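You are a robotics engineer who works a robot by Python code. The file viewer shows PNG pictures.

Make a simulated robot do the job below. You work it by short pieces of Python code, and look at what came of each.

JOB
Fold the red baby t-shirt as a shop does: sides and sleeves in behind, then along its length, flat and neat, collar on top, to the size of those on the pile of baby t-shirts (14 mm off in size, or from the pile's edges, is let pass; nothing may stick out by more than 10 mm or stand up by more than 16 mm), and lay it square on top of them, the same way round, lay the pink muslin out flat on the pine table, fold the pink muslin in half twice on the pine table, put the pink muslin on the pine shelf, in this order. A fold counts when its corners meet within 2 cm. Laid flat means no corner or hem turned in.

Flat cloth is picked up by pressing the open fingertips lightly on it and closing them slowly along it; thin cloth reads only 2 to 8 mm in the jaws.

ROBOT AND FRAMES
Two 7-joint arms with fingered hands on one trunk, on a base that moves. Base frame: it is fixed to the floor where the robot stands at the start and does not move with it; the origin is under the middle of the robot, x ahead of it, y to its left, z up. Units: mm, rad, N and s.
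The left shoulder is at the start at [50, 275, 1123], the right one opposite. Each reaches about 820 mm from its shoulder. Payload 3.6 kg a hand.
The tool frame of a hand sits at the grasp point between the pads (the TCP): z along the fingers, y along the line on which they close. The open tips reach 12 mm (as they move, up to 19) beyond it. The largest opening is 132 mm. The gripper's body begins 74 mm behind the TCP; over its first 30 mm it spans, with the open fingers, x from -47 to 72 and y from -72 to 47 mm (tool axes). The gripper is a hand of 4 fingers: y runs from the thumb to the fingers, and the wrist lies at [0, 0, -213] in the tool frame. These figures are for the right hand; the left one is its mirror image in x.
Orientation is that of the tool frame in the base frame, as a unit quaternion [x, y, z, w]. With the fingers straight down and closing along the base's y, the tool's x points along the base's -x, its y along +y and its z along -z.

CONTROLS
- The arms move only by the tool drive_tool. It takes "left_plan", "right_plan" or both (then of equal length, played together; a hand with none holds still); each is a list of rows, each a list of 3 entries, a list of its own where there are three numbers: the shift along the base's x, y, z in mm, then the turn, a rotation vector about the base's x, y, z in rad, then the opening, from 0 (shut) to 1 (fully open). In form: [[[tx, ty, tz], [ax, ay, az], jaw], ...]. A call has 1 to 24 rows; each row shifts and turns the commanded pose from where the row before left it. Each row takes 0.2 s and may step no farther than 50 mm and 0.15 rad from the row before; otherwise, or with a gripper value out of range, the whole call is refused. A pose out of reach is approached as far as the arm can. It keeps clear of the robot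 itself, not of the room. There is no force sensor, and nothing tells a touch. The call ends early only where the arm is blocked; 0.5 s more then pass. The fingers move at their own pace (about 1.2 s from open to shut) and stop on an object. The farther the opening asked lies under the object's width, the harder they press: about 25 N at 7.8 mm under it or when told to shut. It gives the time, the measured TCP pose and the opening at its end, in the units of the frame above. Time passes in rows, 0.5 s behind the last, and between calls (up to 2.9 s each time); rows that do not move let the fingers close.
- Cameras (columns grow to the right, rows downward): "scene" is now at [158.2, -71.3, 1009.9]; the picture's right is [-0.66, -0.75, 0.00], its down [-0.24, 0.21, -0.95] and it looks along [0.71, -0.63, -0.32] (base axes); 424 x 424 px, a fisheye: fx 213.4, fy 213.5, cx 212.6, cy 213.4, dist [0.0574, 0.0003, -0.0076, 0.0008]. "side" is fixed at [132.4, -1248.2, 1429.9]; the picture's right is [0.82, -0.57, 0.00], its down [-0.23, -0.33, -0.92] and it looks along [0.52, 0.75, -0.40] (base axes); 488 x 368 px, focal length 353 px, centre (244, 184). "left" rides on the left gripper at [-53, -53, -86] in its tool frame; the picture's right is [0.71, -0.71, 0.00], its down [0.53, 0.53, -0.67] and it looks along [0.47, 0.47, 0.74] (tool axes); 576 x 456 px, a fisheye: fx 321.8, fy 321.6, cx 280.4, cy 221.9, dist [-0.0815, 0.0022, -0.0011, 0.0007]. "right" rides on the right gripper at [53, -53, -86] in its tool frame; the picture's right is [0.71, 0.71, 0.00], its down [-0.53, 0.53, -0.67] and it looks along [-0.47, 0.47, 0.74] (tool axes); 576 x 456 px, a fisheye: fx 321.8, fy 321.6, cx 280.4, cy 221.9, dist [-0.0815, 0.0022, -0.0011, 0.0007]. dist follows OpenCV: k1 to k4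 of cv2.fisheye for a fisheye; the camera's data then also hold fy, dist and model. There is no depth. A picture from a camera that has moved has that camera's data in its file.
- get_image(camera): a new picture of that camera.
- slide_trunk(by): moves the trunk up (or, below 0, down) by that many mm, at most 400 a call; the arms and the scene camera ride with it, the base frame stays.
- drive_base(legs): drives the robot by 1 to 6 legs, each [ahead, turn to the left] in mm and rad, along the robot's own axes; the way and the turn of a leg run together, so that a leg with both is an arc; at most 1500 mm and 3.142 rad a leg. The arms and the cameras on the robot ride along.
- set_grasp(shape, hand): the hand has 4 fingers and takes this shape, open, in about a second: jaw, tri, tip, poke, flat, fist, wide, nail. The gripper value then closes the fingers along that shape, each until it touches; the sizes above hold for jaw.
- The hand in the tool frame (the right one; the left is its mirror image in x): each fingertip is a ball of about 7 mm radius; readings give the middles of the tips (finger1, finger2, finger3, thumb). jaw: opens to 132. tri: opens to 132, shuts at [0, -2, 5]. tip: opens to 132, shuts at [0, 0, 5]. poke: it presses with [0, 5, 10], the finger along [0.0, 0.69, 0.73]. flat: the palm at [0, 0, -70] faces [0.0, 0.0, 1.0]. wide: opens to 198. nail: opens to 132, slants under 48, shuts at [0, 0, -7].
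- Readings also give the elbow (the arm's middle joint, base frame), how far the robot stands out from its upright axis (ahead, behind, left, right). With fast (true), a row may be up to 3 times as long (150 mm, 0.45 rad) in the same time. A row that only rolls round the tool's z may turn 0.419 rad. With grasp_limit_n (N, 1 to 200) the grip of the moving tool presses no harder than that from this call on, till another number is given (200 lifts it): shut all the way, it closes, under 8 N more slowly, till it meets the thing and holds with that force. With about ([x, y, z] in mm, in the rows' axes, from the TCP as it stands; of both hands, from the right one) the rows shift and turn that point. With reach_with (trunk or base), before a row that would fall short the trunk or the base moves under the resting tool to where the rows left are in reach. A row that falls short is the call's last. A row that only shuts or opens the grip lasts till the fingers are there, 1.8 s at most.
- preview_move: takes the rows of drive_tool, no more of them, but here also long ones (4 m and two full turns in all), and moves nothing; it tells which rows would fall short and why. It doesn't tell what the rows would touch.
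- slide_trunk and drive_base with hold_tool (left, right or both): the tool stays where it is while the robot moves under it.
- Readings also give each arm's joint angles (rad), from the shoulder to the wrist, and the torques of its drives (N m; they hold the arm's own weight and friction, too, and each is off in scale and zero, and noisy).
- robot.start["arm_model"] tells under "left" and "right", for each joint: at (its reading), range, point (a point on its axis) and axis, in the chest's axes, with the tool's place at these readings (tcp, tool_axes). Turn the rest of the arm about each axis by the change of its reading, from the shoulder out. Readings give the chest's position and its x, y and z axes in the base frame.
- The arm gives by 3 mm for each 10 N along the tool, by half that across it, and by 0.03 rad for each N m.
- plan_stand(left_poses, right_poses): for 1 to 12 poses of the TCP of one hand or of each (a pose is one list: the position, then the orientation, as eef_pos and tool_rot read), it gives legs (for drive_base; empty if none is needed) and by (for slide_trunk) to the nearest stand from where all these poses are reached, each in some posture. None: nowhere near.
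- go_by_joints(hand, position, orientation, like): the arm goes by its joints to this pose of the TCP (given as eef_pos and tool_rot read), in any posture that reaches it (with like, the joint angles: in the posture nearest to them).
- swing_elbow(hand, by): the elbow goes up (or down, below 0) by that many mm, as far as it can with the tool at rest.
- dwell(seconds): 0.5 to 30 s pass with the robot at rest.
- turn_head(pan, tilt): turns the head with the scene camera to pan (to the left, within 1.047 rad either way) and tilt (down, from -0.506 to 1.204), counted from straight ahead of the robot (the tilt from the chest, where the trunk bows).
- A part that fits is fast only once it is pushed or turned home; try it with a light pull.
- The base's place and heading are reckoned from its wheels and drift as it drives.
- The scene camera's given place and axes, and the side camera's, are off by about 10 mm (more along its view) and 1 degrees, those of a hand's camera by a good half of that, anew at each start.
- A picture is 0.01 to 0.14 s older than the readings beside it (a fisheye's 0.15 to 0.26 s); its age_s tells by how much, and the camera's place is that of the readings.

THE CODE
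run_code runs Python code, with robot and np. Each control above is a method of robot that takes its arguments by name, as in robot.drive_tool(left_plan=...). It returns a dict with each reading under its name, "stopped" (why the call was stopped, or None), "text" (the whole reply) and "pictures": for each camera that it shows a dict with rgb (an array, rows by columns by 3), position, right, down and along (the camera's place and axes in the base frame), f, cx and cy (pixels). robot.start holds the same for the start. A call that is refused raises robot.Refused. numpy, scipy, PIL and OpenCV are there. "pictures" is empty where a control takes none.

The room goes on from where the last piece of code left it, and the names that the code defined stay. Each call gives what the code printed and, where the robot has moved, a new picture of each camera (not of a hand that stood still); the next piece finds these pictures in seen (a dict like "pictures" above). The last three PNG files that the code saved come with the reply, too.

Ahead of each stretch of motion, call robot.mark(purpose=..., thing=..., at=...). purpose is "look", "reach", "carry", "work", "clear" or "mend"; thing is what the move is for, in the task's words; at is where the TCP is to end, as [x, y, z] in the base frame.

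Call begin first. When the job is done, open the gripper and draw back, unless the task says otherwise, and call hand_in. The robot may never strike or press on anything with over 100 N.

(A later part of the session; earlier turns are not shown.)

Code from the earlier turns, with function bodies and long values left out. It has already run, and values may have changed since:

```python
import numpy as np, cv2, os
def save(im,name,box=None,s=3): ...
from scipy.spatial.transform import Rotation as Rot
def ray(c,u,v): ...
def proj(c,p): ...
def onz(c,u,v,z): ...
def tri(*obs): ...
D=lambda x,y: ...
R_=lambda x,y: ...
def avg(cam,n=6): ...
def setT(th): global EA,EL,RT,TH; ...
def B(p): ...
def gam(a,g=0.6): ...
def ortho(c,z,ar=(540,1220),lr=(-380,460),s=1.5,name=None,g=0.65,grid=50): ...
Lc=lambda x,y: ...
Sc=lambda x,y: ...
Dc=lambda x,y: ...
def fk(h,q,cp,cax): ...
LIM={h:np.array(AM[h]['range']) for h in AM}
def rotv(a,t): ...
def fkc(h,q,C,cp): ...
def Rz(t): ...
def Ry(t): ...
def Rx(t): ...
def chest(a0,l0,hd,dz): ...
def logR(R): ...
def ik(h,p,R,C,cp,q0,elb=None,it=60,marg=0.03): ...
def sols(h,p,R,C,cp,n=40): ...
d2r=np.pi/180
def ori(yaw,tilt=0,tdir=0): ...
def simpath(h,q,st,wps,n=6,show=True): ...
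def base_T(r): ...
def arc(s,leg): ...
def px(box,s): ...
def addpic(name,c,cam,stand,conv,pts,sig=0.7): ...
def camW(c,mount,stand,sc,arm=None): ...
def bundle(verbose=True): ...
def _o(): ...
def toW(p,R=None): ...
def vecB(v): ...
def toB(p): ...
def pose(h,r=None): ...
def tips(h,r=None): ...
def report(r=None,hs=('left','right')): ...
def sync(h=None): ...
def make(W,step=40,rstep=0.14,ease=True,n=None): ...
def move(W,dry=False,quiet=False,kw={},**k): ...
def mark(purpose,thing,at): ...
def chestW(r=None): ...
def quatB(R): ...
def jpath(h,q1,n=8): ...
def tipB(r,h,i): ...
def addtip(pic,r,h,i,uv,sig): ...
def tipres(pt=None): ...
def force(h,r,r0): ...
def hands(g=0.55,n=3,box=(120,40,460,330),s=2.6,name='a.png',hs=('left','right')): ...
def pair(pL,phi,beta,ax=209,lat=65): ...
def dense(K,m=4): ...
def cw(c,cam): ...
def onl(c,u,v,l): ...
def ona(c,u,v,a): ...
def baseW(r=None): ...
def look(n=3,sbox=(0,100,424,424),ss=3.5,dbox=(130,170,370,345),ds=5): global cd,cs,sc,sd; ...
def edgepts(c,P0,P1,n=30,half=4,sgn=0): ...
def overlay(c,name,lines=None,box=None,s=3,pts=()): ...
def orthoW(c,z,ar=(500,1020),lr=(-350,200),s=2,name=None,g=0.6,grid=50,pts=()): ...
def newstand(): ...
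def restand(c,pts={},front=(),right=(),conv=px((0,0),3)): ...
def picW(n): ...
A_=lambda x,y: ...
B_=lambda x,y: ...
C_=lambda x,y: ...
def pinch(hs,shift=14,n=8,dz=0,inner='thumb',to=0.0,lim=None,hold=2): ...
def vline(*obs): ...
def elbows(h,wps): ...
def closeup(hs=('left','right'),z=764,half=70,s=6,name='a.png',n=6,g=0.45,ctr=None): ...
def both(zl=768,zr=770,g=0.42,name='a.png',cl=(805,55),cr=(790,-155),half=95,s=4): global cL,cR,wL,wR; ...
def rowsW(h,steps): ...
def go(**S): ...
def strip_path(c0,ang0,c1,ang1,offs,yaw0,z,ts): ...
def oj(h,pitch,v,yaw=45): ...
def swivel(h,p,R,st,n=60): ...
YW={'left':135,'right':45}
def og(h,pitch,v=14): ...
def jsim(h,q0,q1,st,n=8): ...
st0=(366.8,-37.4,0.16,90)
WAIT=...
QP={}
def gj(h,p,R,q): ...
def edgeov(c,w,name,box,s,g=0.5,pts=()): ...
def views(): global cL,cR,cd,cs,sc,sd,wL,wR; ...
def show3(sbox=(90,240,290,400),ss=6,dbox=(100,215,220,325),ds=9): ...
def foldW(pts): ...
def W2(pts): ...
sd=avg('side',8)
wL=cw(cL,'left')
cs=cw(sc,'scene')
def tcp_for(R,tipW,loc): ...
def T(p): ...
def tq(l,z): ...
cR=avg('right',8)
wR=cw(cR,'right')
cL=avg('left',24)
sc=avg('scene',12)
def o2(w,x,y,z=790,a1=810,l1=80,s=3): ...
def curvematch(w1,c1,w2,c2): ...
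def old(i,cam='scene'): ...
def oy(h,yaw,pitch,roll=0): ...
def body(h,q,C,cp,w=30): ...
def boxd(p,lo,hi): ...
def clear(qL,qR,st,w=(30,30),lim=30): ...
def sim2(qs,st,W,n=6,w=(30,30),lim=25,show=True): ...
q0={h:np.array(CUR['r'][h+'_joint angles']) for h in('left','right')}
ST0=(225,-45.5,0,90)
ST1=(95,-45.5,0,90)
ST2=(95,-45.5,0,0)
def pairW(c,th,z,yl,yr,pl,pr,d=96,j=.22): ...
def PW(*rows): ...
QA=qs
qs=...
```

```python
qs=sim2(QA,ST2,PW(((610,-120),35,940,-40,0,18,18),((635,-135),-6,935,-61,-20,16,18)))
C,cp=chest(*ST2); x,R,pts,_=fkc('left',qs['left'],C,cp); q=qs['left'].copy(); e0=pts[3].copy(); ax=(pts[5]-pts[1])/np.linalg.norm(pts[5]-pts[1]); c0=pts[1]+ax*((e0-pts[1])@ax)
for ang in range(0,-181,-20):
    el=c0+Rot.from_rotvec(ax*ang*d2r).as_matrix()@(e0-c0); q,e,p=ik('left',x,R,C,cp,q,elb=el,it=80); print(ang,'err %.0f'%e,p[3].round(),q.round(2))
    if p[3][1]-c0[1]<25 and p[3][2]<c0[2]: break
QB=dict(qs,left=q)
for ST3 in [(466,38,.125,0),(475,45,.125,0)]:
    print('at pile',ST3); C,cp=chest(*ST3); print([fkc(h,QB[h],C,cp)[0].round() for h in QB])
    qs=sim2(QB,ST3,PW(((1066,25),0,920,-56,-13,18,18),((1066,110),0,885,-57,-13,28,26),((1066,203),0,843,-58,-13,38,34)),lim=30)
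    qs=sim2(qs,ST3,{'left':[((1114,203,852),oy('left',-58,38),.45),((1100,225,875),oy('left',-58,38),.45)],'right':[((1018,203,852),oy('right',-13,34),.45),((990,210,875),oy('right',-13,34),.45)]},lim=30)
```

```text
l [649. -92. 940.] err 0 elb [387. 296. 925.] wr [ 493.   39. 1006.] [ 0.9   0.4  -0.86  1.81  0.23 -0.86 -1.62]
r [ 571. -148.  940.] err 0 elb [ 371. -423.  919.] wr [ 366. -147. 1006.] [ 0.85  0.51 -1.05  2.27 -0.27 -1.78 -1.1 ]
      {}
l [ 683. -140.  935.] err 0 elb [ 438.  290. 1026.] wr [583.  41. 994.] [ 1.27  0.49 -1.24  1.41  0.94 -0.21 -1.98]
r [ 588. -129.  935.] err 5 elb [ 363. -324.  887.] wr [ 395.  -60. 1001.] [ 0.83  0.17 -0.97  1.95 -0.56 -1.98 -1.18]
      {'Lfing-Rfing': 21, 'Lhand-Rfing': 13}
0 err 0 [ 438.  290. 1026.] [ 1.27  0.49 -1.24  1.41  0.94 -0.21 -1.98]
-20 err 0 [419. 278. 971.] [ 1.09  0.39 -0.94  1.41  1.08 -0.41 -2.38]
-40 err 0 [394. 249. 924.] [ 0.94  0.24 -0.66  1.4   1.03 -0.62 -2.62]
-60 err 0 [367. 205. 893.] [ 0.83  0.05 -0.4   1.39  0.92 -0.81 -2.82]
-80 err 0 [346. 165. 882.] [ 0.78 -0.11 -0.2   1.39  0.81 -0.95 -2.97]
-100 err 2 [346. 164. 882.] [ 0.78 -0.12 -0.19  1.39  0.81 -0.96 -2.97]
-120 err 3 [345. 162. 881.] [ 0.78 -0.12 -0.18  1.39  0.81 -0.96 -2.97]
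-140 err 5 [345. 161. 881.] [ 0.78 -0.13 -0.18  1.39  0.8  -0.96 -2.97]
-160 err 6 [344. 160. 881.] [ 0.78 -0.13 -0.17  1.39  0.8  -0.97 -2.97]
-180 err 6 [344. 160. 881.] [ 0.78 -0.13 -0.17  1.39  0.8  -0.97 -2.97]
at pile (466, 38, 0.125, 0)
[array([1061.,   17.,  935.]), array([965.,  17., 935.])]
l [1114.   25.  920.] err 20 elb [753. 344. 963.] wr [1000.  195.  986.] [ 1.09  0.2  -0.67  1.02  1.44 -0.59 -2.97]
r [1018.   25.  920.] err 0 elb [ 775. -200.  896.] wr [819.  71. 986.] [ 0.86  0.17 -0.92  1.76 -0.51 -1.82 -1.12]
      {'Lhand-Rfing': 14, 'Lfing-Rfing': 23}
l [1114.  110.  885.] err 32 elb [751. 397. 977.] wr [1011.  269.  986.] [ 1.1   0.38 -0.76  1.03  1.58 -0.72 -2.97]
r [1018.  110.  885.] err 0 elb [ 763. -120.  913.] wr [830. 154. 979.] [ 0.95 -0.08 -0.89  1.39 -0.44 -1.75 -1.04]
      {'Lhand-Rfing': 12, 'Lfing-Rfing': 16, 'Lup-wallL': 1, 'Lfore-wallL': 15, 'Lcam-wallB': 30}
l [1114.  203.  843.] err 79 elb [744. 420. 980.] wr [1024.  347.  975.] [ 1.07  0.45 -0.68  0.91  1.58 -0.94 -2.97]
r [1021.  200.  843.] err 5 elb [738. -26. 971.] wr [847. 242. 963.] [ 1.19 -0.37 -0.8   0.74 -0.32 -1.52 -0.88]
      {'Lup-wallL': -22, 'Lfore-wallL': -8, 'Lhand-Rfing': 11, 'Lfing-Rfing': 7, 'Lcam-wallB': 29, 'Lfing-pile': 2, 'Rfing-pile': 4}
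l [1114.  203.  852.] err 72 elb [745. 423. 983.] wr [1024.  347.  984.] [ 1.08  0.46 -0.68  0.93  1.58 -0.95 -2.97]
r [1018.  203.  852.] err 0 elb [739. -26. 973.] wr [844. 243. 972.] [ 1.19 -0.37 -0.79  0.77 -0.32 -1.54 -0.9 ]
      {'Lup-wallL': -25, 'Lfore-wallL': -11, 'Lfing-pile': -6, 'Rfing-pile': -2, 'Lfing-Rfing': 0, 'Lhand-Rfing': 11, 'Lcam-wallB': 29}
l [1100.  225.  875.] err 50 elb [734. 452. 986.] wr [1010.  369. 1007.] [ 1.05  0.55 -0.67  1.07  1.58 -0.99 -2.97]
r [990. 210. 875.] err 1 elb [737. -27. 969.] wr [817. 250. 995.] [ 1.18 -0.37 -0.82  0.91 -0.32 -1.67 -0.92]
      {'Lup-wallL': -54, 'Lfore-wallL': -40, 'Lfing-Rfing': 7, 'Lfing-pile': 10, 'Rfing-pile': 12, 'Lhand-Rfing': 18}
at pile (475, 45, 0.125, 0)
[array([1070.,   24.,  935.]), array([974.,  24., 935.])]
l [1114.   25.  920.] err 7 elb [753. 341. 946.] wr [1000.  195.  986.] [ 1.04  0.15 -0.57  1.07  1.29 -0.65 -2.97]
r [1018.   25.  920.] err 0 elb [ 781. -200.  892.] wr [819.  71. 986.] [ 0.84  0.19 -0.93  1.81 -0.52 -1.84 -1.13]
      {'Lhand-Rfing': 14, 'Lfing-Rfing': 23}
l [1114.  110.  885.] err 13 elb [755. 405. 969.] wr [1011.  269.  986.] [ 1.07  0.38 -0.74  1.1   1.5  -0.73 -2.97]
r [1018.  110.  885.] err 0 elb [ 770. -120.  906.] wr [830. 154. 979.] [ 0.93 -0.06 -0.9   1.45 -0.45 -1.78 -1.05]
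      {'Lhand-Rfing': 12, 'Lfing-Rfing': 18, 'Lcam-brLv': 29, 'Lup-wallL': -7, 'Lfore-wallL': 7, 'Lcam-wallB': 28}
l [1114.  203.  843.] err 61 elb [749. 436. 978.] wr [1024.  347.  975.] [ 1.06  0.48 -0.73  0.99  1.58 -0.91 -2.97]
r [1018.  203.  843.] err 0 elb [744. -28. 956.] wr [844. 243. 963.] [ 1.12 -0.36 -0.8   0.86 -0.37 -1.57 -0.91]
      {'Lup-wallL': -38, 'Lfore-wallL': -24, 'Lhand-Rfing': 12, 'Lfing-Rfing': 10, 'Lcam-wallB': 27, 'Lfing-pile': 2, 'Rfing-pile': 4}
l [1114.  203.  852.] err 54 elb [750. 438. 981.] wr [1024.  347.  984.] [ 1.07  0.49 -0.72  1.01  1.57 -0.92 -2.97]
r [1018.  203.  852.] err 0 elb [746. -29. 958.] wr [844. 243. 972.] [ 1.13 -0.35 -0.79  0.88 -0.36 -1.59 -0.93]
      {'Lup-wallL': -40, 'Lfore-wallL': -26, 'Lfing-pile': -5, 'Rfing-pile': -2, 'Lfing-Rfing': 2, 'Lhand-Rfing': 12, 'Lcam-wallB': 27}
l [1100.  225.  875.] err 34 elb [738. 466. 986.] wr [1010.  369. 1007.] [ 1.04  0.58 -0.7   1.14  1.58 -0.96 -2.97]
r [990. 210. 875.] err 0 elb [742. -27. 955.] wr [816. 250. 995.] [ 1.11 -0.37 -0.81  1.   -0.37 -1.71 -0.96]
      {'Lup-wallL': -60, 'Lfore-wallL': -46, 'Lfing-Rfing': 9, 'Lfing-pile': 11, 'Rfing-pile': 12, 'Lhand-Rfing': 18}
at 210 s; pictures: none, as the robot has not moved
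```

```python
def lowelb(h,p,R,st,q0,q7=-2.88):
    C,cp=chest(*st); keep=LIM[h].copy(); LIM[h][6,0]=q7-0.03
    sh=fkc(h,q0,C,cp)[2][1]; wr=np.array(p)-R[:,2]*213; best=None; q=np.array(q0)
    ax=(wr-sh)/np.linalg.norm(wr-sh); dn=np.array([0,0,-1.]); dn-=ax*(dn@ax); dn/=np.linalg.norm(dn); out=np.cross(ax,dn)*(1 if np.cross(ax,dn)[1]>0 else -1)
    for ang in range(80,-21,-10):
        q2,e,pts=ik(h,np.array(p,float),R,C,cp,q,elb=(sh+wr)/2+100*(dn*np.cos(ang*d2r)+out*np.sin(ang*d2r)),it=70)
        if e<1: best=(ang,pts[3].round(),q2.round(2),round(np.linalg.norm(pts[5]-pts[1]))); q=q2
        elif best: break
    LIM[h][:]=keep; return best
qi=np.array([1.09,0.4,-0.9,1.0,1.4,-0.7,-2.6])
for st in [(475,30,.2,0),(480,20,.25,-20)]:
    print(st)
    for yl,pl,rl in [(-58,38,0),(-58,38,-15),(-58,38,-25),(-55,45,-15),(-55,30,-20),(-55,20,-20),(-50,45,-15)]:
        print('  ',yl,pl,rl,lowelb('left',(1114,203,845),oy('left',yl,pl,rl),st,qi),'| start',lowelb('left',(1114,25,920),oy('left',yl,20,rl),st,qi))
    C,cp=chest(*st)
    for yr,pr in [(-13,34),(-5,30)]:
        q,e,pts=ik('right',np.array([1018,203,845.]),oy('right',yr,pr),C,cp,[1.12,-0.3,-0.8,0.86,-0.37,-1.57,-0.91],elb=np.array([780,-60,940.]),it=80); print('   R',yr,pr,'err %.0f'%e,pts[3].round(),q.round(2),round(np.linalg.norm(pts[5]-pts[1])))
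```

```text
(475, 30, 0.2, 0)
   -58 38 0 None | start None
   -58 38 -15 None | start None
   -58 38 -25 (50, array([740., 400., 987.]), array([ 1.13,  0.35, -0.66,  0.79,  1.58, -0.98, -2.88]), 576) | start (0, array([728., 260., 948.]), array([ 1.06, -0.17, -0.01,  0.89,  0.96, -0.98, -2.88]), 567)
   -55 45 -15 (50, array([745., 393., 994.]), array([ 1.16,  0.33, -0.66,  0.82,  1.41, -1.04, -2.87]), 573) | start (20, array([731., 292., 946.]), array([ 1.05, -0.04, -0.32,  0.95,  1.12, -0.82, -2.87]), 560)
   -55 30 -20 None | start (0, array([722., 260., 939.]), array([ 1.03, -0.18, -0.05,  0.95,  0.91, -0.94, -2.88]), 560)
   -55 20 -20 None | start (0, array([722., 260., 939.]), array([ 1.03, -0.18, -0.05,  0.95,  0.91, -0.94, -2.88]), 560)
   -50 45 -15 (10, array([732., 340., 947.]), array([ 1.03,  0.08, -0.05,  0.92,  0.77, -1.27, -2.88]), 564) | start (-10, array([710., 244., 927.]), array([ 0.97, -0.24, -0.  ,  1.04,  0.74, -0.93, -2.88]), 550)
   R -13 34 err 0 [768. -36. 961.] [ 1.15 -0.28 -0.87  0.89 -0.26 -1.64 -0.85] 567
   R -5 30 err 0 [778. -65. 940.] [ 1.08 -0.19 -0.97  1.08 -0.28 -1.6  -0.9 ] 545
(480, 20, 0.25, -20)
   -58 38 0 None | start None
   -58 38 -15 None | start None
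   -58 38 -25 None | start (0, array([728., 253., 942.]), array([ 1.12, -0.2 ,  0.01,  0.86,  0.96, -1.01, -2.88]), 570)
   -55 45 -15 None | start (20, array([730., 285., 939.]), array([ 1.1 , -0.07, -0.31,  0.93,  1.13, -0.85, -2.87]), 563)
   -55 30 -20 None | start (0, array([722., 252., 932.]), array([ 1.08, -0.2 , -0.03,  0.93,  0.91, -0.98, -2.88]), 563)
   -55 20 -20 None | start (0, array([722., 252., 932.]), array([ 1.08, -0.2 , -0.03,  0.93,  0.91, -0.98, -2.88]), 563)
   -50 45 -15 (20, array([732., 347., 949.]), array([ 1.1 ,  0.12, -0.19,  0.87,  0.91, -1.24, -2.85]), 569) | start (-10, array([710., 236., 919.]), array([ 1.02, -0.27,  0.02,  1.02,  0.73, -0.97, -2.88]), 552)
   R -13 34 err 0 [784. -39. 941.] [ 1.15 -0.25 -0.84  0.98 -0.27 -1.73 -0.87] 557
   R -5 30 err 0 [795. -66. 922.] [ 1.08 -0.15 -0.94  1.15 -0.28 -1.68 -0.93] 535
at 210 s; pictures: none, as the robot has not moved
```

```python
def oyL(yaw,pitch,roll=0): return Rz(yaw*d2r)@Ry(pitch*d2r)@Rx(roll*d2r)@ori(45,90,0)
def fam(h,p,R,st,q0,angs=range(60,-41,-20)):
    C,cp=chest(*st); sh=fkc(h,q0,C,cp)[2][1]; wr=np.array(p)-R[:,2]*213; q=np.array(q0)
    ax=(wr-sh)/np.linalg.norm(wr-sh); lat=C[:,1]*(1 if h=='left' else -1); out=lat-ax*(lat@ax); out/=np.linalg.norm(out); dn=np.cross(ax,out); dn*=-1 if dn[2]>0 else 1
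    o=[]
    for ang in angs:
        q2,e,pts=ik(h,np.array(p,float),R,C,cp,q,elb=(sh+wr)/2+200*(dn*np.cos(ang*d2r)+out*np.sin(ang*d2r)),it=90)
        if e<1: q=q2; o.append((ang,pts[3].round(),q2.round(2)))
    return o
qi=np.array([0.2,0.1,-0.5,1.8,-0.5,-0.8,2.8])
for st,lc in [((98,-73,.44,-60),0),((98,-73,.44,-60),60),((98,-73,.44,-120),60),((95,-45,0,-100),60),((105,-85,.6,-80),30)]:
    print(st,lc)
    for yl,pl,z in [(-5,10,757),(10,14,785)]:
        for a in fam('left',(550,lc+48,z),oyL(yl,pl),st,qi)[:3]: print('    ',yl,a)
print('final')
for a in fam('left',(1114,203,845),oyL(-58,30),(475,40,.15,0),np.array([1.0,0.2,-0.3,0.9,1.2,-1.1,1.3])): print('    ',a)
```

```text
(98, -73, 0.44, -60) 0
     -5 (60, array([ 81., 183., 735.]), array([ 0.2 , -0.06, -0.79,  1.73, -0.58, -0.59,  2.97]))
     -5 (40, array([ 81., 183., 735.]), array([ 0.2 , -0.06, -0.79,  1.73, -0.58, -0.59,  2.97]))
     -5 (20, array([ 63., 133., 737.]), array([ 0.07, -0.2 , -0.67,  1.73, -0.43, -0.49,  2.63]))
     10 (60, array([ 81.,  97., 751.]), array([ 0.09, -0.33, -0.76,  1.72, -0.89, -0.79,  2.97]))
     10 (40, array([ 81.,  96., 751.]), array([ 0.09, -0.34, -0.76,  1.72, -0.89, -0.78,  2.97]))
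     10 (20, array([ 81.,  96., 752.]), array([ 0.09, -0.34, -0.76,  1.72, -0.89, -0.78,  2.97]))
(98, -73, 0.44, -60) 60
     -5 (60, array([ 78., 238., 737.]), array([ 0.26,  0.1 , -0.74,  1.8 , -0.42, -0.58,  2.97]))
     -5 (40, array([ 78., 238., 737.]), array([ 0.26,  0.1 , -0.74,  1.8 , -0.42, -0.58,  2.97]))
     -5 (20, array([ 60., 171., 731.]), array([ 0.11, -0.09, -0.57,  1.79, -0.19, -0.5 ,  2.49]))
     10 (60, array([ 87., 160., 738.]), array([ 0.19, -0.15, -0.71,  1.83, -0.7 , -0.85,  2.97]))
     10 (40, array([ 87., 160., 738.]), array([ 0.19, -0.15, -0.71,  1.83, -0.7 , -0.85,  2.97]))
     10 (20, array([ 82., 143., 739.]), array([ 0.15, -0.19, -0.68,  1.82, -0.69, -0.81,  2.9 ]))
(98, -73, 0.44, -120) 60
     -5 (60, array([106., 262., 689.]), array([ 0.37,  0.15, -0.77,  1.95, -0.33, -0.79,  2.97]))
     -5 (40, array([104., 257., 687.]), array([ 0.36,  0.13, -0.75,  1.95, -0.32, -0.79,  2.94]))
     -5 (20, array([ 81., 182., 675.]), array([ 0.19, -0.08, -0.59,  1.94, -0.18, -0.71,  2.52]))
     10 (60, array([126., 191., 689.]), array([ 0.36, -0.09, -0.75,  1.95, -0.59, -1.1 ,  2.97]))
     10 (40, array([126., 191., 689.]), array([ 0.36, -0.09, -0.75,  1.95, -0.59, -1.1 ,  2.97]))
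     10 (20, array([112., 156., 687.]), array([ 0.27, -0.19, -0.69,  1.94, -0.61, -1.02,  2.84]))
(95, -45, 0, -100) 60
     -5 (60, array([112., 271., 687.]), array([-0.06,  0.15, -0.54,  2.22, -0.61, -0.81,  2.97]))
     -5 (40, array([112., 271., 687.]), array([-0.06,  0.15, -0.54,  2.22, -0.61, -0.81,  2.97]))
     -5 (20, array([104., 257., 686.]), array([-0.09,  0.11, -0.51,  2.22, -0.58, -0.77,  2.9 ]))
     10 (20, array([132., 199., 688.]), array([ 0.  , -0.07, -0.59,  2.21, -0.88, -1.11,  2.97]))
     10 (0, array([100., 144., 700.]), array([-0.12, -0.26, -0.51,  2.21, -0.88, -0.92,  2.8 ]))
     10 (-20, array([ 85., 112., 714.]), array([-0.19, -0.37, -0.48,  2.2 , -0.87, -0.82,  2.68]))
(105, -85, 0.6, -80) 30
     -5 (60, array([ 82., 211., 728.]), array([ 0.38,  0.02, -0.87,  1.73, -0.37, -0.61,  2.97]))
     -5 (40, array([ 75., 193., 724.]), array([ 0.33, -0.03, -0.82,  1.72, -0.32, -0.59,  2.85]))
     -5 (20, array([ 60., 123., 721.]), array([ 0.16, -0.21, -0.65,  1.72, -0.1 , -0.53,  2.35]))
     10 (60, array([ 91., 134., 731.]), array([ 0.29, -0.22, -0.83,  1.74, -0.65, -0.88,  2.97]))
     10 (40, array([ 91., 134., 731.]), array([ 0.29, -0.22, -0.83,  1.74, -0.65, -0.88,  2.97]))
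     10 (20, array([ 80.,  96., 733.]), array([ 0.18, -0.32, -0.76,  1.73, -0.66, -0.79,  2.82]))
final
     (60, array([736., 435., 970.]), array([ 1.04,  0.47, -0.74,  0.95,  1.78, -0.82,  1.35]))
     (40, array([730., 410., 943.]), array([ 0.96,  0.34, -0.43,  0.94,  1.47, -0.98,  1.36]))
     (20, array([728., 376., 926.]), array([ 0.92,  0.2 , -0.11,  0.94,  1.19, -1.14,  1.31]))
     (0, array([729., 338., 920.]), array([ 0.93,  0.04,  0.21,  0.94,  0.91, -1.28,  1.22]))
     (-20, array([733., 301., 927.]), array([ 0.99, -0.1 ,  0.54,  0.94,  0.63, -1.4 ,  1.1 ]))
     (-40, array([741., 269., 946.]), array([ 1.09, -0.21,  0.9 ,  0.95,  0.34, -1.47,  0.96]))
at 210 s; pictures: none, as the robot has not moved
```

```python
YW['left']=45
LC=60
print('slide'); qs=sim2(q0,ST0,{'left':[((700,30,822),ori(135),.8),((699,-74,812),ori(135),.8),((699,-74,780),ori(135),.8),((680,-10,780),ori(180),.8),((632,LC,780),ori(225),.8),((632,LC,840),ori(225),.8)],
  'right':[((680,-200,850),ori(45),.7),((660,-270,860),oy('right',0,80),.7)]+[(None,None,.7)]*4})
C,cp=chest(*ST1); print([fkc(h,qs[h],C,cp)[0].round() for h in qs])
qs=sim2(qs,ST1,{'right':[((515,-200,910),oy('right',10,45),.7),((505,-100,950),oy('right',15,10),.7)]})
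pw=np.array([505.,LC+50,950]); F=fam('left',pw,oy('left',-5,10),ST1,qi,angs=(20,10,0)); print(F); qw=F[1][2]
for t in np.linspace(0,1,9):
    q=qs['left']+(qw-qs['left'])*t; x,R,pts,_=fkc('left',q,C,cp); print(x.round(),R[:,2].round(2),pts[3].round(),pts[5].round(),clear(q,qs['right'],np.array(ST1,float),(100,92),40))
qs['left']=qw; ST2=(95,-45.5,0,-100)
print('scoop'); qs=sim2(qs,ST2,PW(((548,LC),90,757,-5,15,10,10,96,.7),((550,LC),90,785,4,40,14,14,96,.4),((590,LC-15),85,850,-5,35,22,22)))
ST2b=(95,-45.5,0,0)
print('turn'); qs=sim2(qs,ST2b,PW(((600,-30),50,945,-28,12,24,22),((635,-130),-6,935,-62,-19,20,20)))
QB=qs
```

```text
slide
l [700.  30. 822.] err 0 elb [ 515.  250. 1002.] wr [ 700.   30. 1037.] [ 0.9   0.24 -0.77  1.36  0.77 -1.76 -1.41]
r [ 680. -200.  850.] err 0 elb [ 509. -430. 1024.] wr [ 680. -200. 1065.] [ 0.87  0.54 -0.82  1.65  0.98 -1.77 -1.34]
      {}
l [699. -74. 812.] err 0 elb [ 521.  154. 1027.] wr [ 699.  -74. 1027.] [ 1.05 -0.03 -0.82  1.    0.72 -1.64 -1.38]
r [ 660. -270.  860.] err 0 elb [ 461. -506. 1026.] wr [ 623. -270. 1072.] [ 0.71  0.77 -0.77  1.97  0.89 -1.69 -1.32]
      {}
l [699. -74. 780.] err 0 elb [ 514.  148. 1021.] wr [699. -74. 995.] [ 1.03 -0.06 -0.84  0.9   0.71 -1.56 -1.41]
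r [ 660. -270.  860.] err 0 elb [ 461. -506. 1026.] wr [ 623. -270. 1072.] [ 0.71  0.77 -0.77  1.97  0.89 -1.69 -1.32]
      {'Lfing-table': 8}
l [680. -10. 780.] err 0 elb [487. 205. 973.] wr [680. -10. 995.] [ 0.8   0.06 -0.71  1.26  0.56 -1.73 -0.68]
r [ 660. -270.  860.] err 0 elb [ 461. -506. 1026.] wr [ 623. -270. 1072.] [ 0.71  0.77 -0.77  1.97  0.89 -1.69 -1.32]
      {'Lfing-table': 8}
l [632.  60. 780.] err 0 elb [421. 244. 921.] wr [632.  60. 995.] [ 0.52  0.12 -0.55  1.63  0.38 -1.92 -0.03]
r [ 660. -270.  860.] err 0 elb [ 461. -506. 1026.] wr [ 623. -270. 1072.] [ 0.71  0.77 -0.77  1.97  0.89 -1.69 -1.32]
      {'Lfing-table': 8}
l [632.  60. 840.] err 6 elb [471. 282. 961.] wr [ 632.   60. 1055.] [ 0.7   0.29 -0.68  1.75  0.69 -1.98  0.23]
r [ 660. -270.  860.] err 0 elb [ 461. -506. 1026.] wr [ 623. -270. 1072.] [ 0.71  0.77 -0.77  1.97  0.89 -1.69 -1.32]
      {}
[array([502.,  60., 840.]), array([ 530., -270.,  860.])]
r [ 515. -200.  910.] err 0 elb [ 310. -504. 1001.] wr [ 365. -226. 1062.] [ 0.63  0.75 -0.97  2.36  0.2  -1.57 -1.18]
      {}
r [ 505. -100.  950.] err 0 elb [ 296. -441.  949.] wr [ 300. -155.  987.] [ 0.57  0.52 -1.29  2.24 -0.71 -1.4  -1.04]
      {}
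[(20, array([ 57., 258., 883.]), array([-0.23,  0.12, -0.57,  2.34, -0.65, -0.76,  2.9 ])), (10, array([ 37., 217., 887.]), array([-0.31, -0.01, -0.51,  2.33, -0.54, -0.66,  2.69])), (0, array([ 23., 174., 898.]), array([-0.38, -0.15, -0.45,  2.33, -0.39, -0.59,  2.43]))]
[502.  60. 840.] [ 0. -0. -1.] [341. 282. 961.] [ 502.   60. 1055.] {}
[504.  34. 823.] [ 0.14 -0.14 -0.98] [308. 279. 934.] [ 475.   64. 1034.] {}
[509.  16. 818.] [ 0.28 -0.25 -0.93] [272. 274. 913.] [ 448.   70. 1017.] {}
[515.   7. 824.] [ 0.44 -0.32 -0.84] [233. 269. 896.] [ 420.   76. 1004.] {'Lcam-Rfing': 17, 'Lfing-Rfing': 40}
[520.   8. 839.] [ 0.59 -0.36 -0.73] [193. 261. 884.] [394.  85. 995.] {'Lcam-Rfing': 11}
[524.  21. 861.] [ 0.73 -0.34 -0.6 ] [153. 253. 877.] [368.  94. 989.] {'Lcam-Rfing': 33}
[524.  44. 887.] [ 0.84 -0.28 -0.46] [113. 242. 875.] [343. 105. 985.] {}
[517.  75. 916.] [ 0.93 -0.19 -0.32] [ 74. 231. 879.] [318. 116. 984.] {}
[504. 109. 948.] [ 0.98 -0.09 -0.18] [ 36. 218. 887.] [293. 129. 986.] {}
scoop
l [548. 108. 757.] err 0 elb [ 83. 216. 688.] wr [337. 127. 794.] [-0.16 -0.03 -0.44  2.22 -0.49 -0.69  2.69]
r [548.  12. 757.] err 0 elb [ 330. -329.  757.] wr [343. -43. 794.] [ 0.71  0.17 -1.26  1.85 -0.66 -1.37 -1.04]
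      {'Lfing-Rfing': 4, 'Rfing-table': 17, 'Lfing-table': 23}
l [550. 108. 785.] err 0 elb [ 96. 155. 698.] wr [342.  94. 837.] [-0.13 -0.23 -0.47  2.26 -0.68 -0.88  2.65]
r [550.  12. 785.] err 0 elb [ 372. -410.  814.] wr [ 390. -122.  837.] [ 0.86  0.48 -1.22  2.04 -0.24 -0.96 -1.14]
      {'Rfing-table': 4, 'Lfing-table': 18, 'Lfing-Rfing': 24}
l [594.  93. 850.] err 0 elb [210. 144. 711.] wr [396. 110. 931.] [ 0.27 -0.26 -0.27  2.28 -0.36 -1.34  2.38]
r [586.  -3. 850.] err 0 elb [ 416. -402.  879.] wr [ 422. -117.  931.] [ 1.09  0.51 -1.1   2.06  0.16 -1.18 -1.22]
      {'Rfing-table': 23}
turn
l [631.   7. 945.] err 0 elb [264. 160. 827.] wr [ 458.   99. 1032.] [ 0.46 -0.19 -0.19  2.05  0.07 -1.32  2.23]
r [569. -67. 945.] err 0 elb [ 405. -386.  952.] wr [ 374. -108. 1026.] [ 1.02  0.44 -1.12  2.18 -0.06 -1.68 -1.07]
      {}
l [ 683. -135.  935.] err 0 elb [353. 162. 889.] wr [ 588.   43. 1009.] [ 0.82 -0.12 -0.16  1.38  0.78 -1.05  1.76]
r [ 589. -121.  937.] err 15 elb [ 369. -323.  893.] wr [ 396.  -59. 1009.] [ 0.85  0.18 -0.97  1.96 -0.5  -1.98 -1.17]
      {'Lfing-Rfing': 16, 'Lhand-Rfing': 12}
at 210 s; pictures: none, as the robot has not moved
```

```python
for ST3 in [(470,42,.14,0),(475,40,.18,0)]:
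    print('at pile',ST3); C,cp=chest(*ST3); print([fkc(h,QB[h],C,cp)[0].round() for h in QB])
    qs=sim2(QB,ST3,PW(((1066,25),0,915,-56,-13,20,20),((1066,110),0,885,-57,-13,25,24),((1066,203),0,843,-58,-13,30,28)),lim=30)
    qs=sim2(qs,ST3,{'left':[((1114,203,855),oy('left',-58,30),.42),((1098,228,872),oy('left',-58,30),.42)],'right':[((1018,203,855),oy('right',-13,28),.42),((985,210,872),oy('right',-13,28),.42)]},lim=30)
```

```text
at pile (470, 42, 0.14, 0)
[array([1064.,   35.,  935.]), array([970.,  36., 937.])]
l [1114.   25.  915.] err 0 elb [730. 276. 931.] wr [1001.  192.  989.] [ 0.99 -0.12 -0.1   0.99  0.94 -0.92  1.52]
r [1018.   25.  915.] err 0 elb [ 784. -201.  896.] wr [821.  71. 989.] [ 0.85  0.2  -0.92  1.8  -0.47 -1.85 -1.11]
      {'Lhand-Rfing': 13, 'Lfing-Rfing': 22}
l [1114.  110.  885.] err 0 elb [728. 322. 922.] wr [1008.  273.  976.] [ 0.94  0.02 -0.07  1.02  1.02 -1.07  1.45]
r [1018.  110.  885.] err 0 elb [ 773. -123.  910.] wr [827. 154. 972.] [ 0.94 -0.04 -0.93  1.44 -0.45 -1.78 -1.02]
      {'Lhand-Rfing': 13, 'Lfing-Rfing': 22}
l [1114.  203.  843.] err 0 elb [727. 367. 925.] wr [1015.  361.  950.] [ 0.93  0.16 -0.02  0.91  1.11 -1.17  1.28]
r [1018.  203.  843.] err 0 elb [741. -28. 955.] wr [833. 246. 944.] [ 1.12 -0.35 -0.88  0.82 -0.42 -1.56 -0.84]
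      {'Lhand-Rfing': 13, 'Lfing-Rfing': 19, 'Rfing-pile': 4, 'Lfing-pile': 4, 'Lfore-Rfore': 28, 'Lfore-Rhand': 29}
l [1114.  203.  855.] err 0 elb [728. 368. 927.] wr [1015.  361.  962.] [ 0.94  0.17 -0.02  0.94  1.11 -1.19  1.31]
r [1018.  203.  855.] err 0 elb [744. -29. 957.] wr [833. 246. 956.] [ 1.13 -0.34 -0.87  0.85 -0.41 -1.58 -0.86]
      {'Rfing-pile': -1, 'Lfing-pile': 0, 'Lhand-Rfing': 13, 'Lfing-Rfing': 14, 'Lfore-Rfore': 28, 'Lfore-Rhand': 29, 'Lup-wallL': 30}
l [1098.  228.  872.] err 0 elb [717. 387. 917.] wr [999. 386. 979.] [ 0.88  0.22 -0.01  1.09  1.12 -1.26  1.38]
r [985. 210. 872.] err 0 elb [738. -29. 951.] wr [800. 253. 973.] [ 1.1  -0.35 -0.89  0.98 -0.43 -1.71 -0.89]
      {'Rfing-pile': 13, 'Lfing-pile': 13, 'Lhand-Rfing': 21, 'Lfing-Rfing': 22, 'Lup-wallL': 11, 'Lfore-wallL': 25, 'Lhand-wallL': 27}
at pile (475, 40, 0.18, 0)
[array([1069.,   57.,  935.]), array([975.,  54., 937.])]
l [1114.   25.  915.] err 0 elb [728. 274. 938.] wr [1001.  192.  989.] [ 1.02 -0.14 -0.11  0.95  0.96 -0.91  1.49]
r [1018.   25.  915.] err 0 elb [ 796. -201.  892.] wr [821.  71. 989.] [ 0.83  0.23 -0.91  1.84 -0.48 -1.9  -1.11]
      {'Lhand-Rfing': 13, 'Lfing-Rfing': 22}
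l [1114.  110.  885.] err 0 elb [726. 320. 928.] wr [1008.  273.  976.] [ 0.97 -0.01 -0.08  0.98  1.03 -1.06  1.42]
r [1018.  110.  885.] err 0 elb [ 785. -124.  904.] wr [827. 154. 972.] [ 0.92 -0.01 -0.93  1.49 -0.47 -1.83 -1.02]
      {'Lhand-Rfing': 13, 'Lfing-Rfing': 22}
l [1114.  203.  843.] err 0 elb [726. 363. 933.] wr [1015.  361.  950.] [ 0.97  0.13 -0.04  0.86  1.12 -1.16  1.25]
r [1018.  203.  843.] err 0 elb [754. -32. 945.] wr [833. 246. 944.] [ 1.08 -0.31 -0.88  0.9  -0.43 -1.62 -0.85]
      {'Lhand-Rfing': 13, 'Lfing-Rfing': 19, 'Rfing-pile': 4, 'Lfing-pile': 4, 'Lfore-Rfore': 26, 'Lfore-Rhand': 27}
l [1114.  203.  855.] err 0 elb [727. 365. 935.] wr [1015.  361.  962.] [ 0.97  0.14 -0.04  0.89  1.12 -1.18  1.28]
r [1018.  203.  855.] err 0 elb [757. -33. 947.] wr [833. 246. 956.] [ 1.09 -0.3  -0.87  0.94 -0.42 -1.64 -0.87]
      {'Rfing-pile': -1, 'Lfing-pile': 0, 'Lhand-Rfing': 13, 'Lfing-Rfing': 14, 'Lfore-Rfore': 26, 'Lfore-Rhand': 27}
l [1098.  228.  872.] err 0 elb [715. 384. 923.] wr [999. 386. 979.] [ 0.91  0.19 -0.03  1.04  1.12 -1.26  1.35]
r [985. 210. 872.] err 0 elb [750. -31. 943.] wr [800. 253. 973.] [ 1.07 -0.32 -0.89  1.05 -0.44 -1.76 -0.9 ]
      {'Rfing-pile': 13, 'Lfing-pile': 13, 'Lhand-Rfing': 21, 'Lfing-Rfing': 22, 'Lup-wallL': 14, 'Lfore-wallL': 26, 'Lhand-wallL': 27}
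at 210 s; pictures: none, as the robot has not moved
```

```python
mark('reach','red baby t-shirt',(699,-74,783))
r=move({'left':[((700,20,826),ori(135),.8),((699,-68,820),ori(135),.8),((699,-74,802),ori(135),.8)],
        'right':[((682,-205,858),ori(45),.7),((664,-268,866),oy('right',0,81),.7),((660,-275,868),oy('right',0,80),.7)]},step=36)
rL0=r
r=move({'left':[((699,-74,783),None,None)]},step=8,quiet=True); print(pose('left')[0],force('left',r,rL0))
```

```text
t 212.2 stopped None
left tcp [699.4 -74.1 801.2] z [-0.  0. -1.] y [-0.71 -0.71 -0.  ] w 102.9 elb [ 516.  150. 1027.] q [ 1.01 -0.05 -0.84  0.96  0.72 -1.61 -1.4 ]
    tips [[-0.3, 59.1, 5.3], [-0.3, -59.9, 5.4]] tq [12.33 -0.25  2.8   3.04 -0.08 -0.1   0.04]
right tcp [ 660.1 -275.2  867.7] z [ 0.17 -0.   -0.98] y [-0.7   0.71 -0.12] w 90.3 elb [ 462. -511. 1032.] q [ 0.7   0.79 -0.77  1.98  0.91 -1.7  -1.31]
    tips [[-0.2, 52.0, 4.8], [-0.2, -53.6, 5.2]] tq [10.71  4.37  5.92  1.9   0.    0.09 -0.04]
[699.02 -73.98 783.3 ] [0.26 0.47 2.05]
at 214 s; pictures: scene, right, left, side
```

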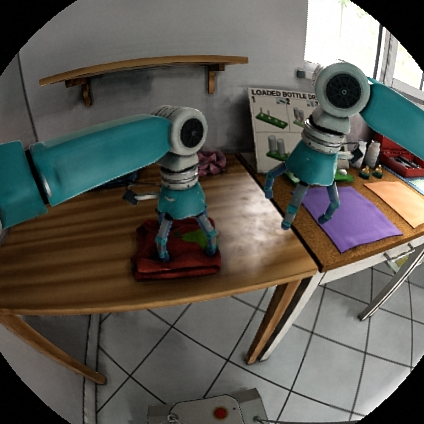

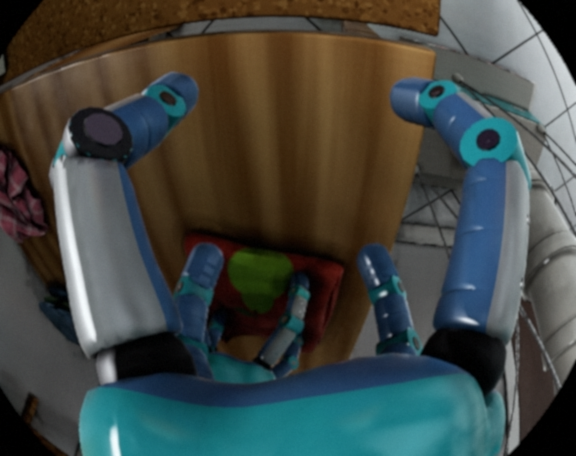

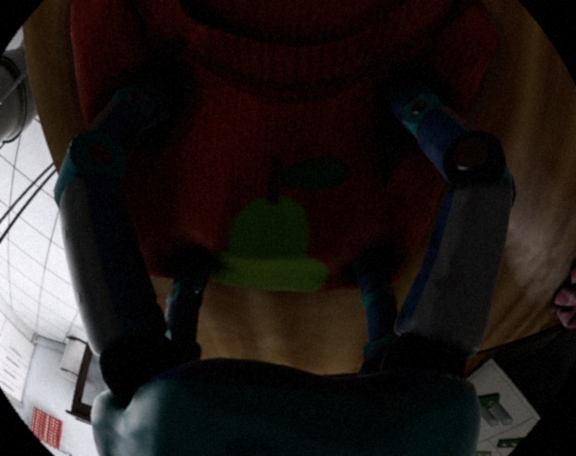

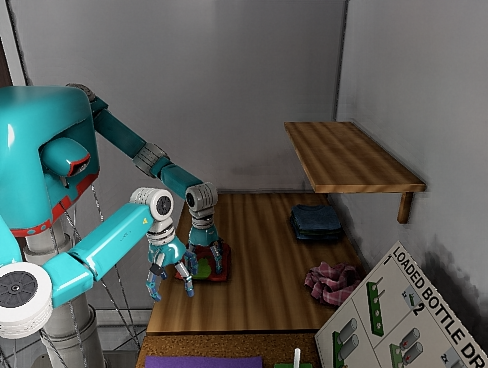

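```python
mark('work','red baby t-shirt',(630,LC,780.5))
r=move({'left':[((699,-73,780.5),ori(135.5),None),((684,-15,780.5),ori(180),None),((630,LC,780.5),ori(225),None)]},step=20,rstep=.115)
print(pose('left')[0])
views(); edgeov(sc,cs,'b.png',(40,190,240,340),7); edgeov(cL,wL,'a.png',(0,0,576,456),2,0.45); save(gam(sd['rgb'],0.55),'c.png',(110,180,270,320),7)
```

```text
t 217.0 stopped None
left tcp [630.3  59.4 781.6] z [-0. -0. -1.] y [ 0.7  -0.71  0.  ] w 105.3 elb [419. 243. 922.] q [ 0.48  0.13 -0.56  1.64  0.38 -1.92 -0.04]
    tips [[-0.3, 59.1, 5.3], [-0.3, -59.9, 5.4]] tq [ 7.84 -0.18  1.6   2.65 -0.14 -0.35  0.08]
[630.28  59.37 781.6 ]
at 217 s; pictures: scene, left, side, b.png, a.png, c.png
```

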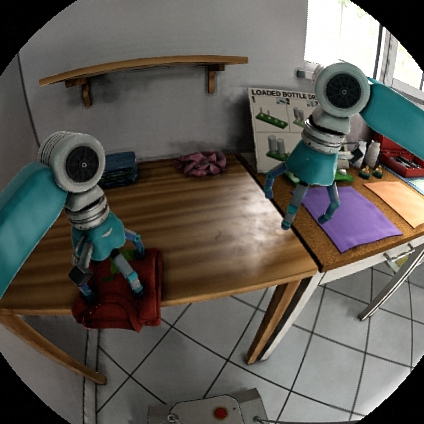

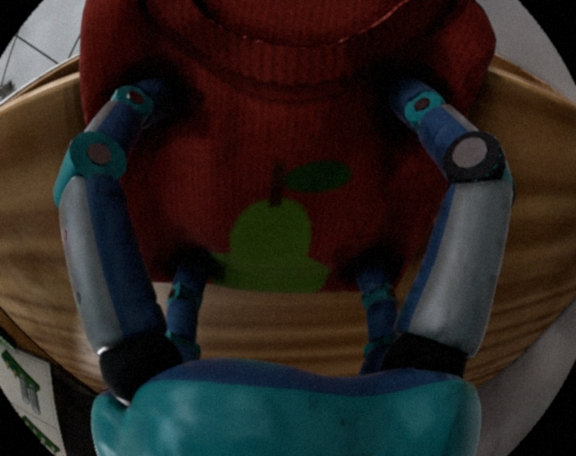

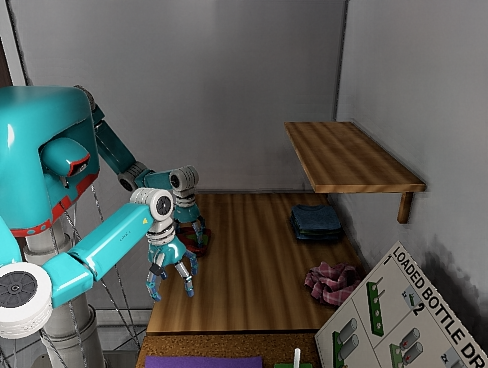

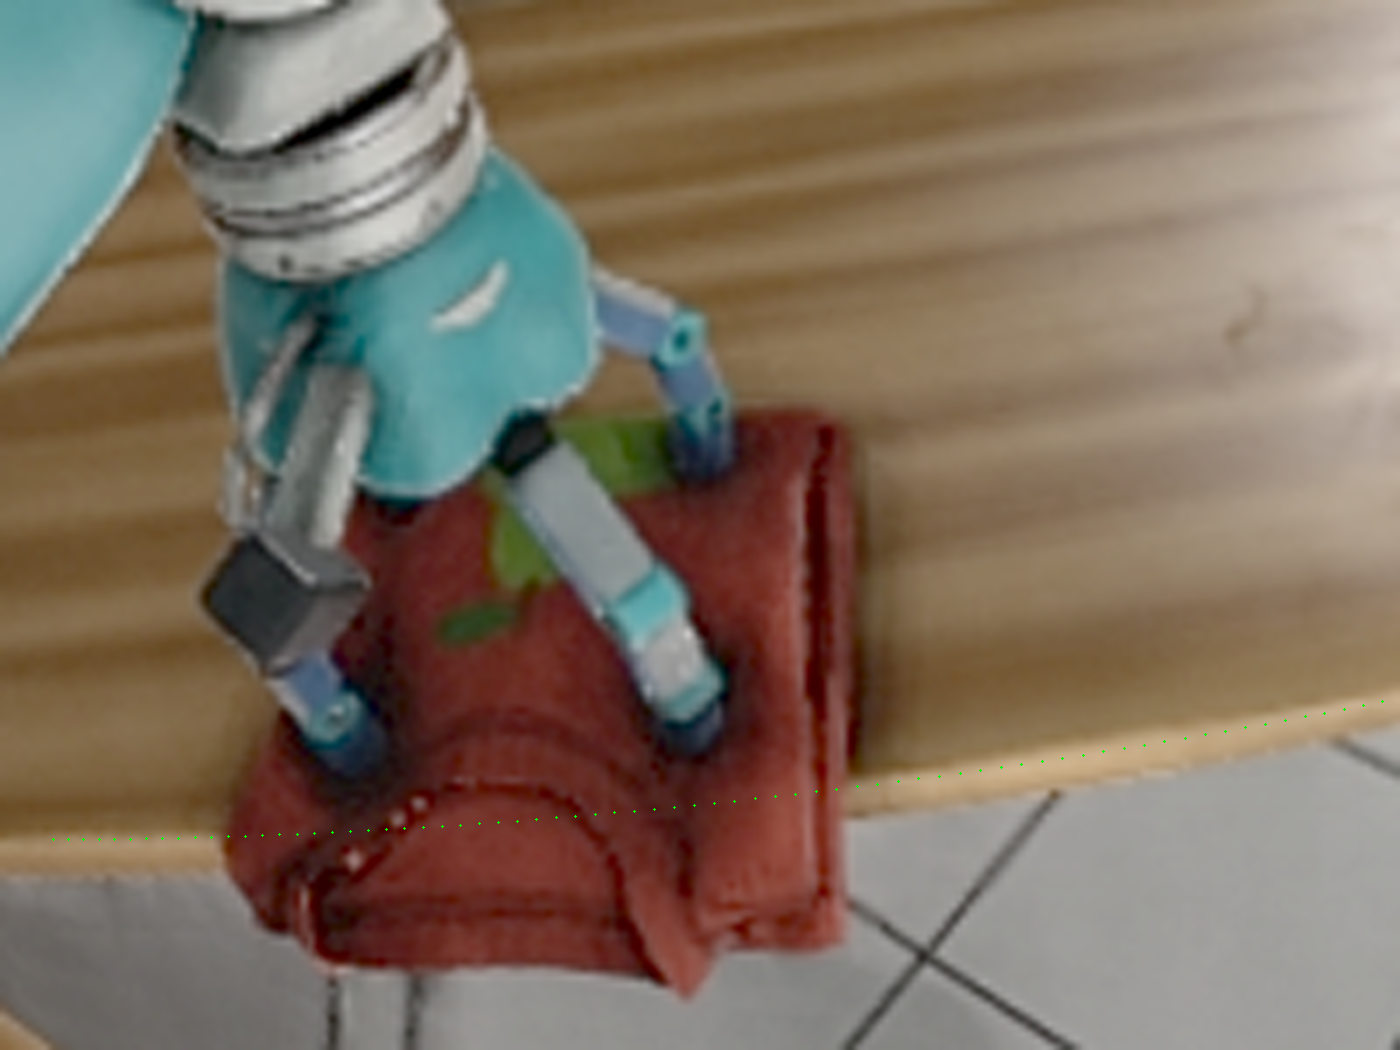

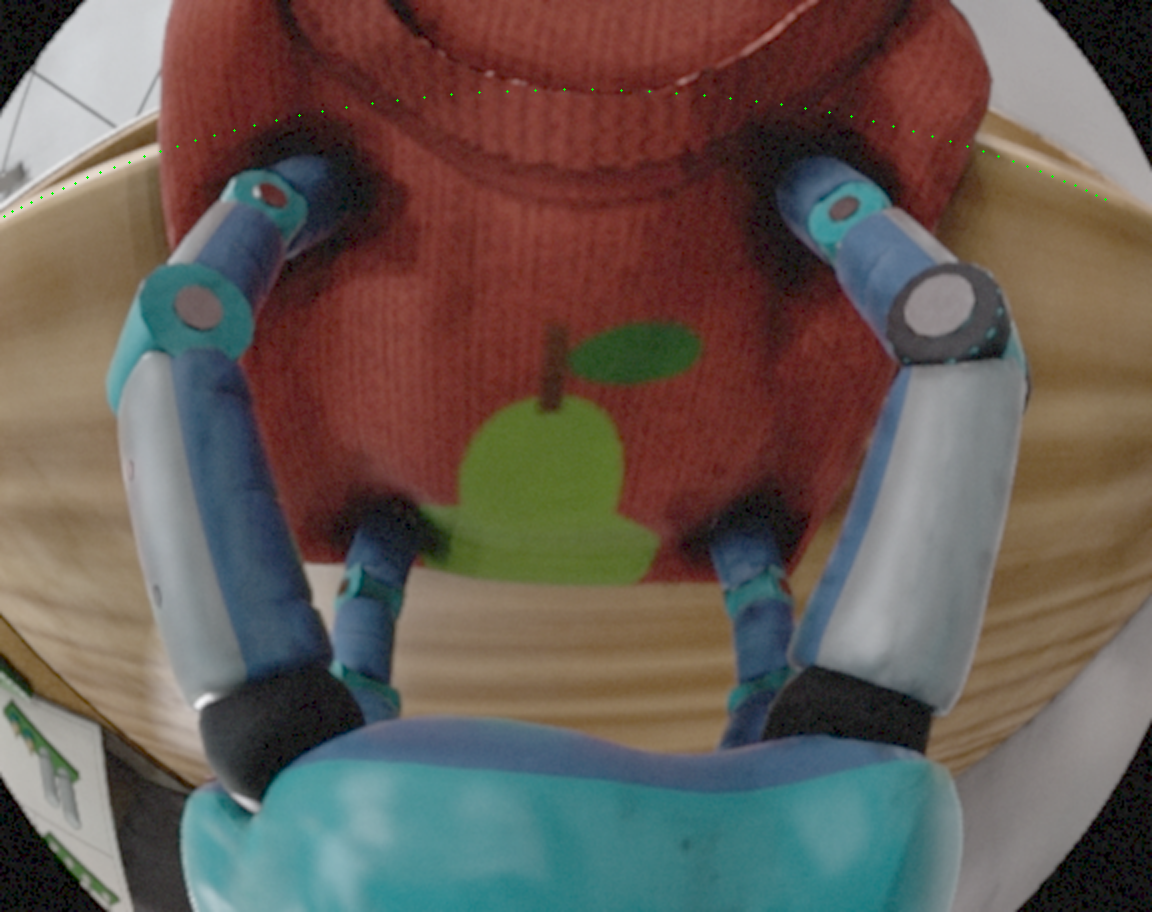

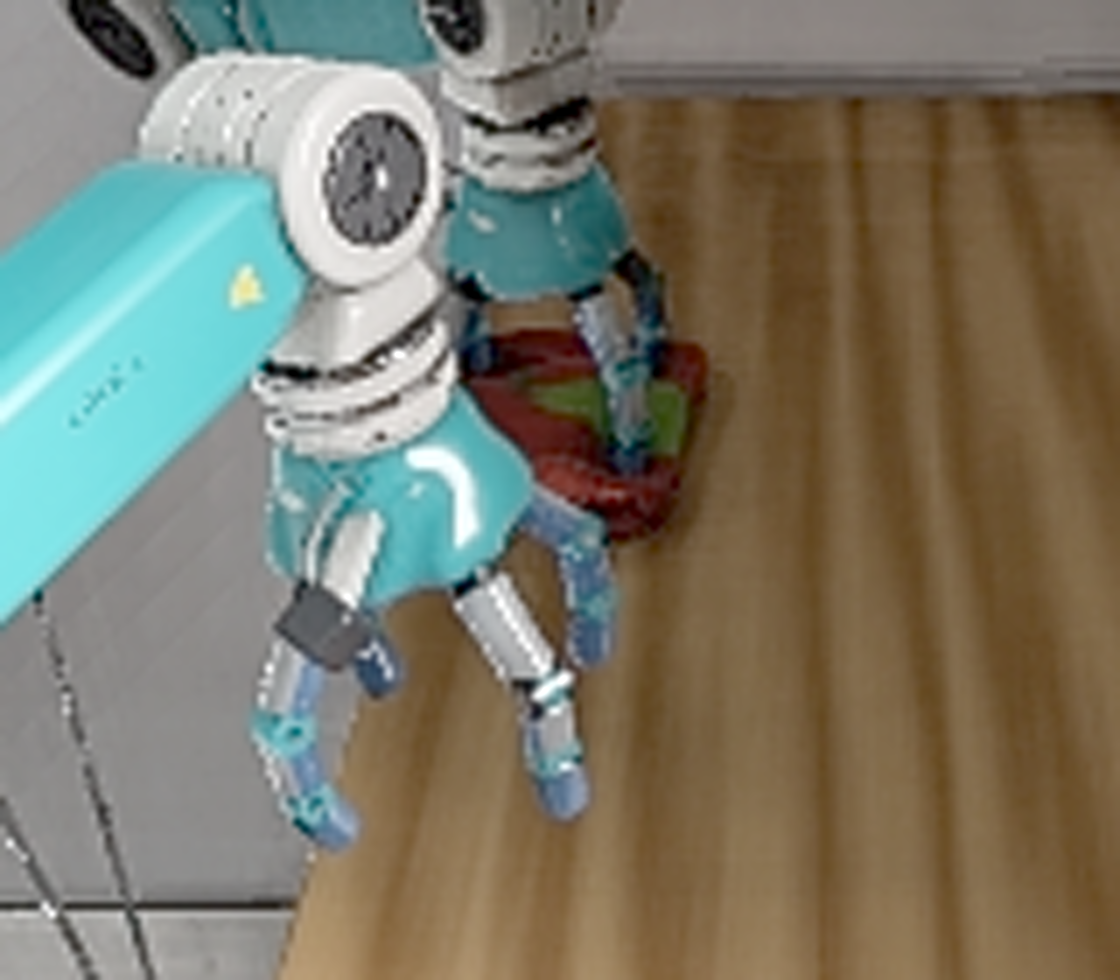

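```python
S=px((40,190),7)
for n,uv in dict(hemN=(840,945),shN=(812,915),neckN=(690,995),neckF=(330,965),shF=(262,920),sideN=(852,785),sideF=(226,840),foldN=(845,440)).items():
    print(n,[onz(cs,*S(*uv),z).round() for z in (735,750,765,780)])
edgeov(cR,wR,'a.png',(150,200,450,400),4.5,0.5)
```

```text
hemN [array([547.,  -9., 735.]), array([540., -11., 750.]), array([533., -14., 765.]), array([526., -16., 780.])]
shN [array([555.,  -2., 735.]), array([548.,  -5., 750.]), array([541.,  -8., 765.]), array([534., -10., 780.])]
neckN [array([538.,  28., 735.]), array([531.,  24., 750.]), array([524.,  20., 765.]), array([518.,  16., 780.])]
neckF [array([551., 124., 735.]), array([544., 116., 750.]), array([537., 107., 765.]), array([530.,  99., 780.])]
shF [array([565., 146., 735.]), array([557., 137., 750.]), array([549., 128., 765.]), array([542., 118., 780.])]
sideN [array([591., -15., 735.]), array([582., -17., 750.]), array([573., -19., 765.]), array([564., -21., 780.])]
sideF [array([589., 162., 735.]), array([580., 152., 750.]), array([572., 142., 765.]), array([563., 132., 780.])]
foldN [array([713., -18., 735.]), array([699., -20., 750.]), array([685., -22., 765.]), array([671., -24., 780.])]
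at 217 s; pictures: a.png
```

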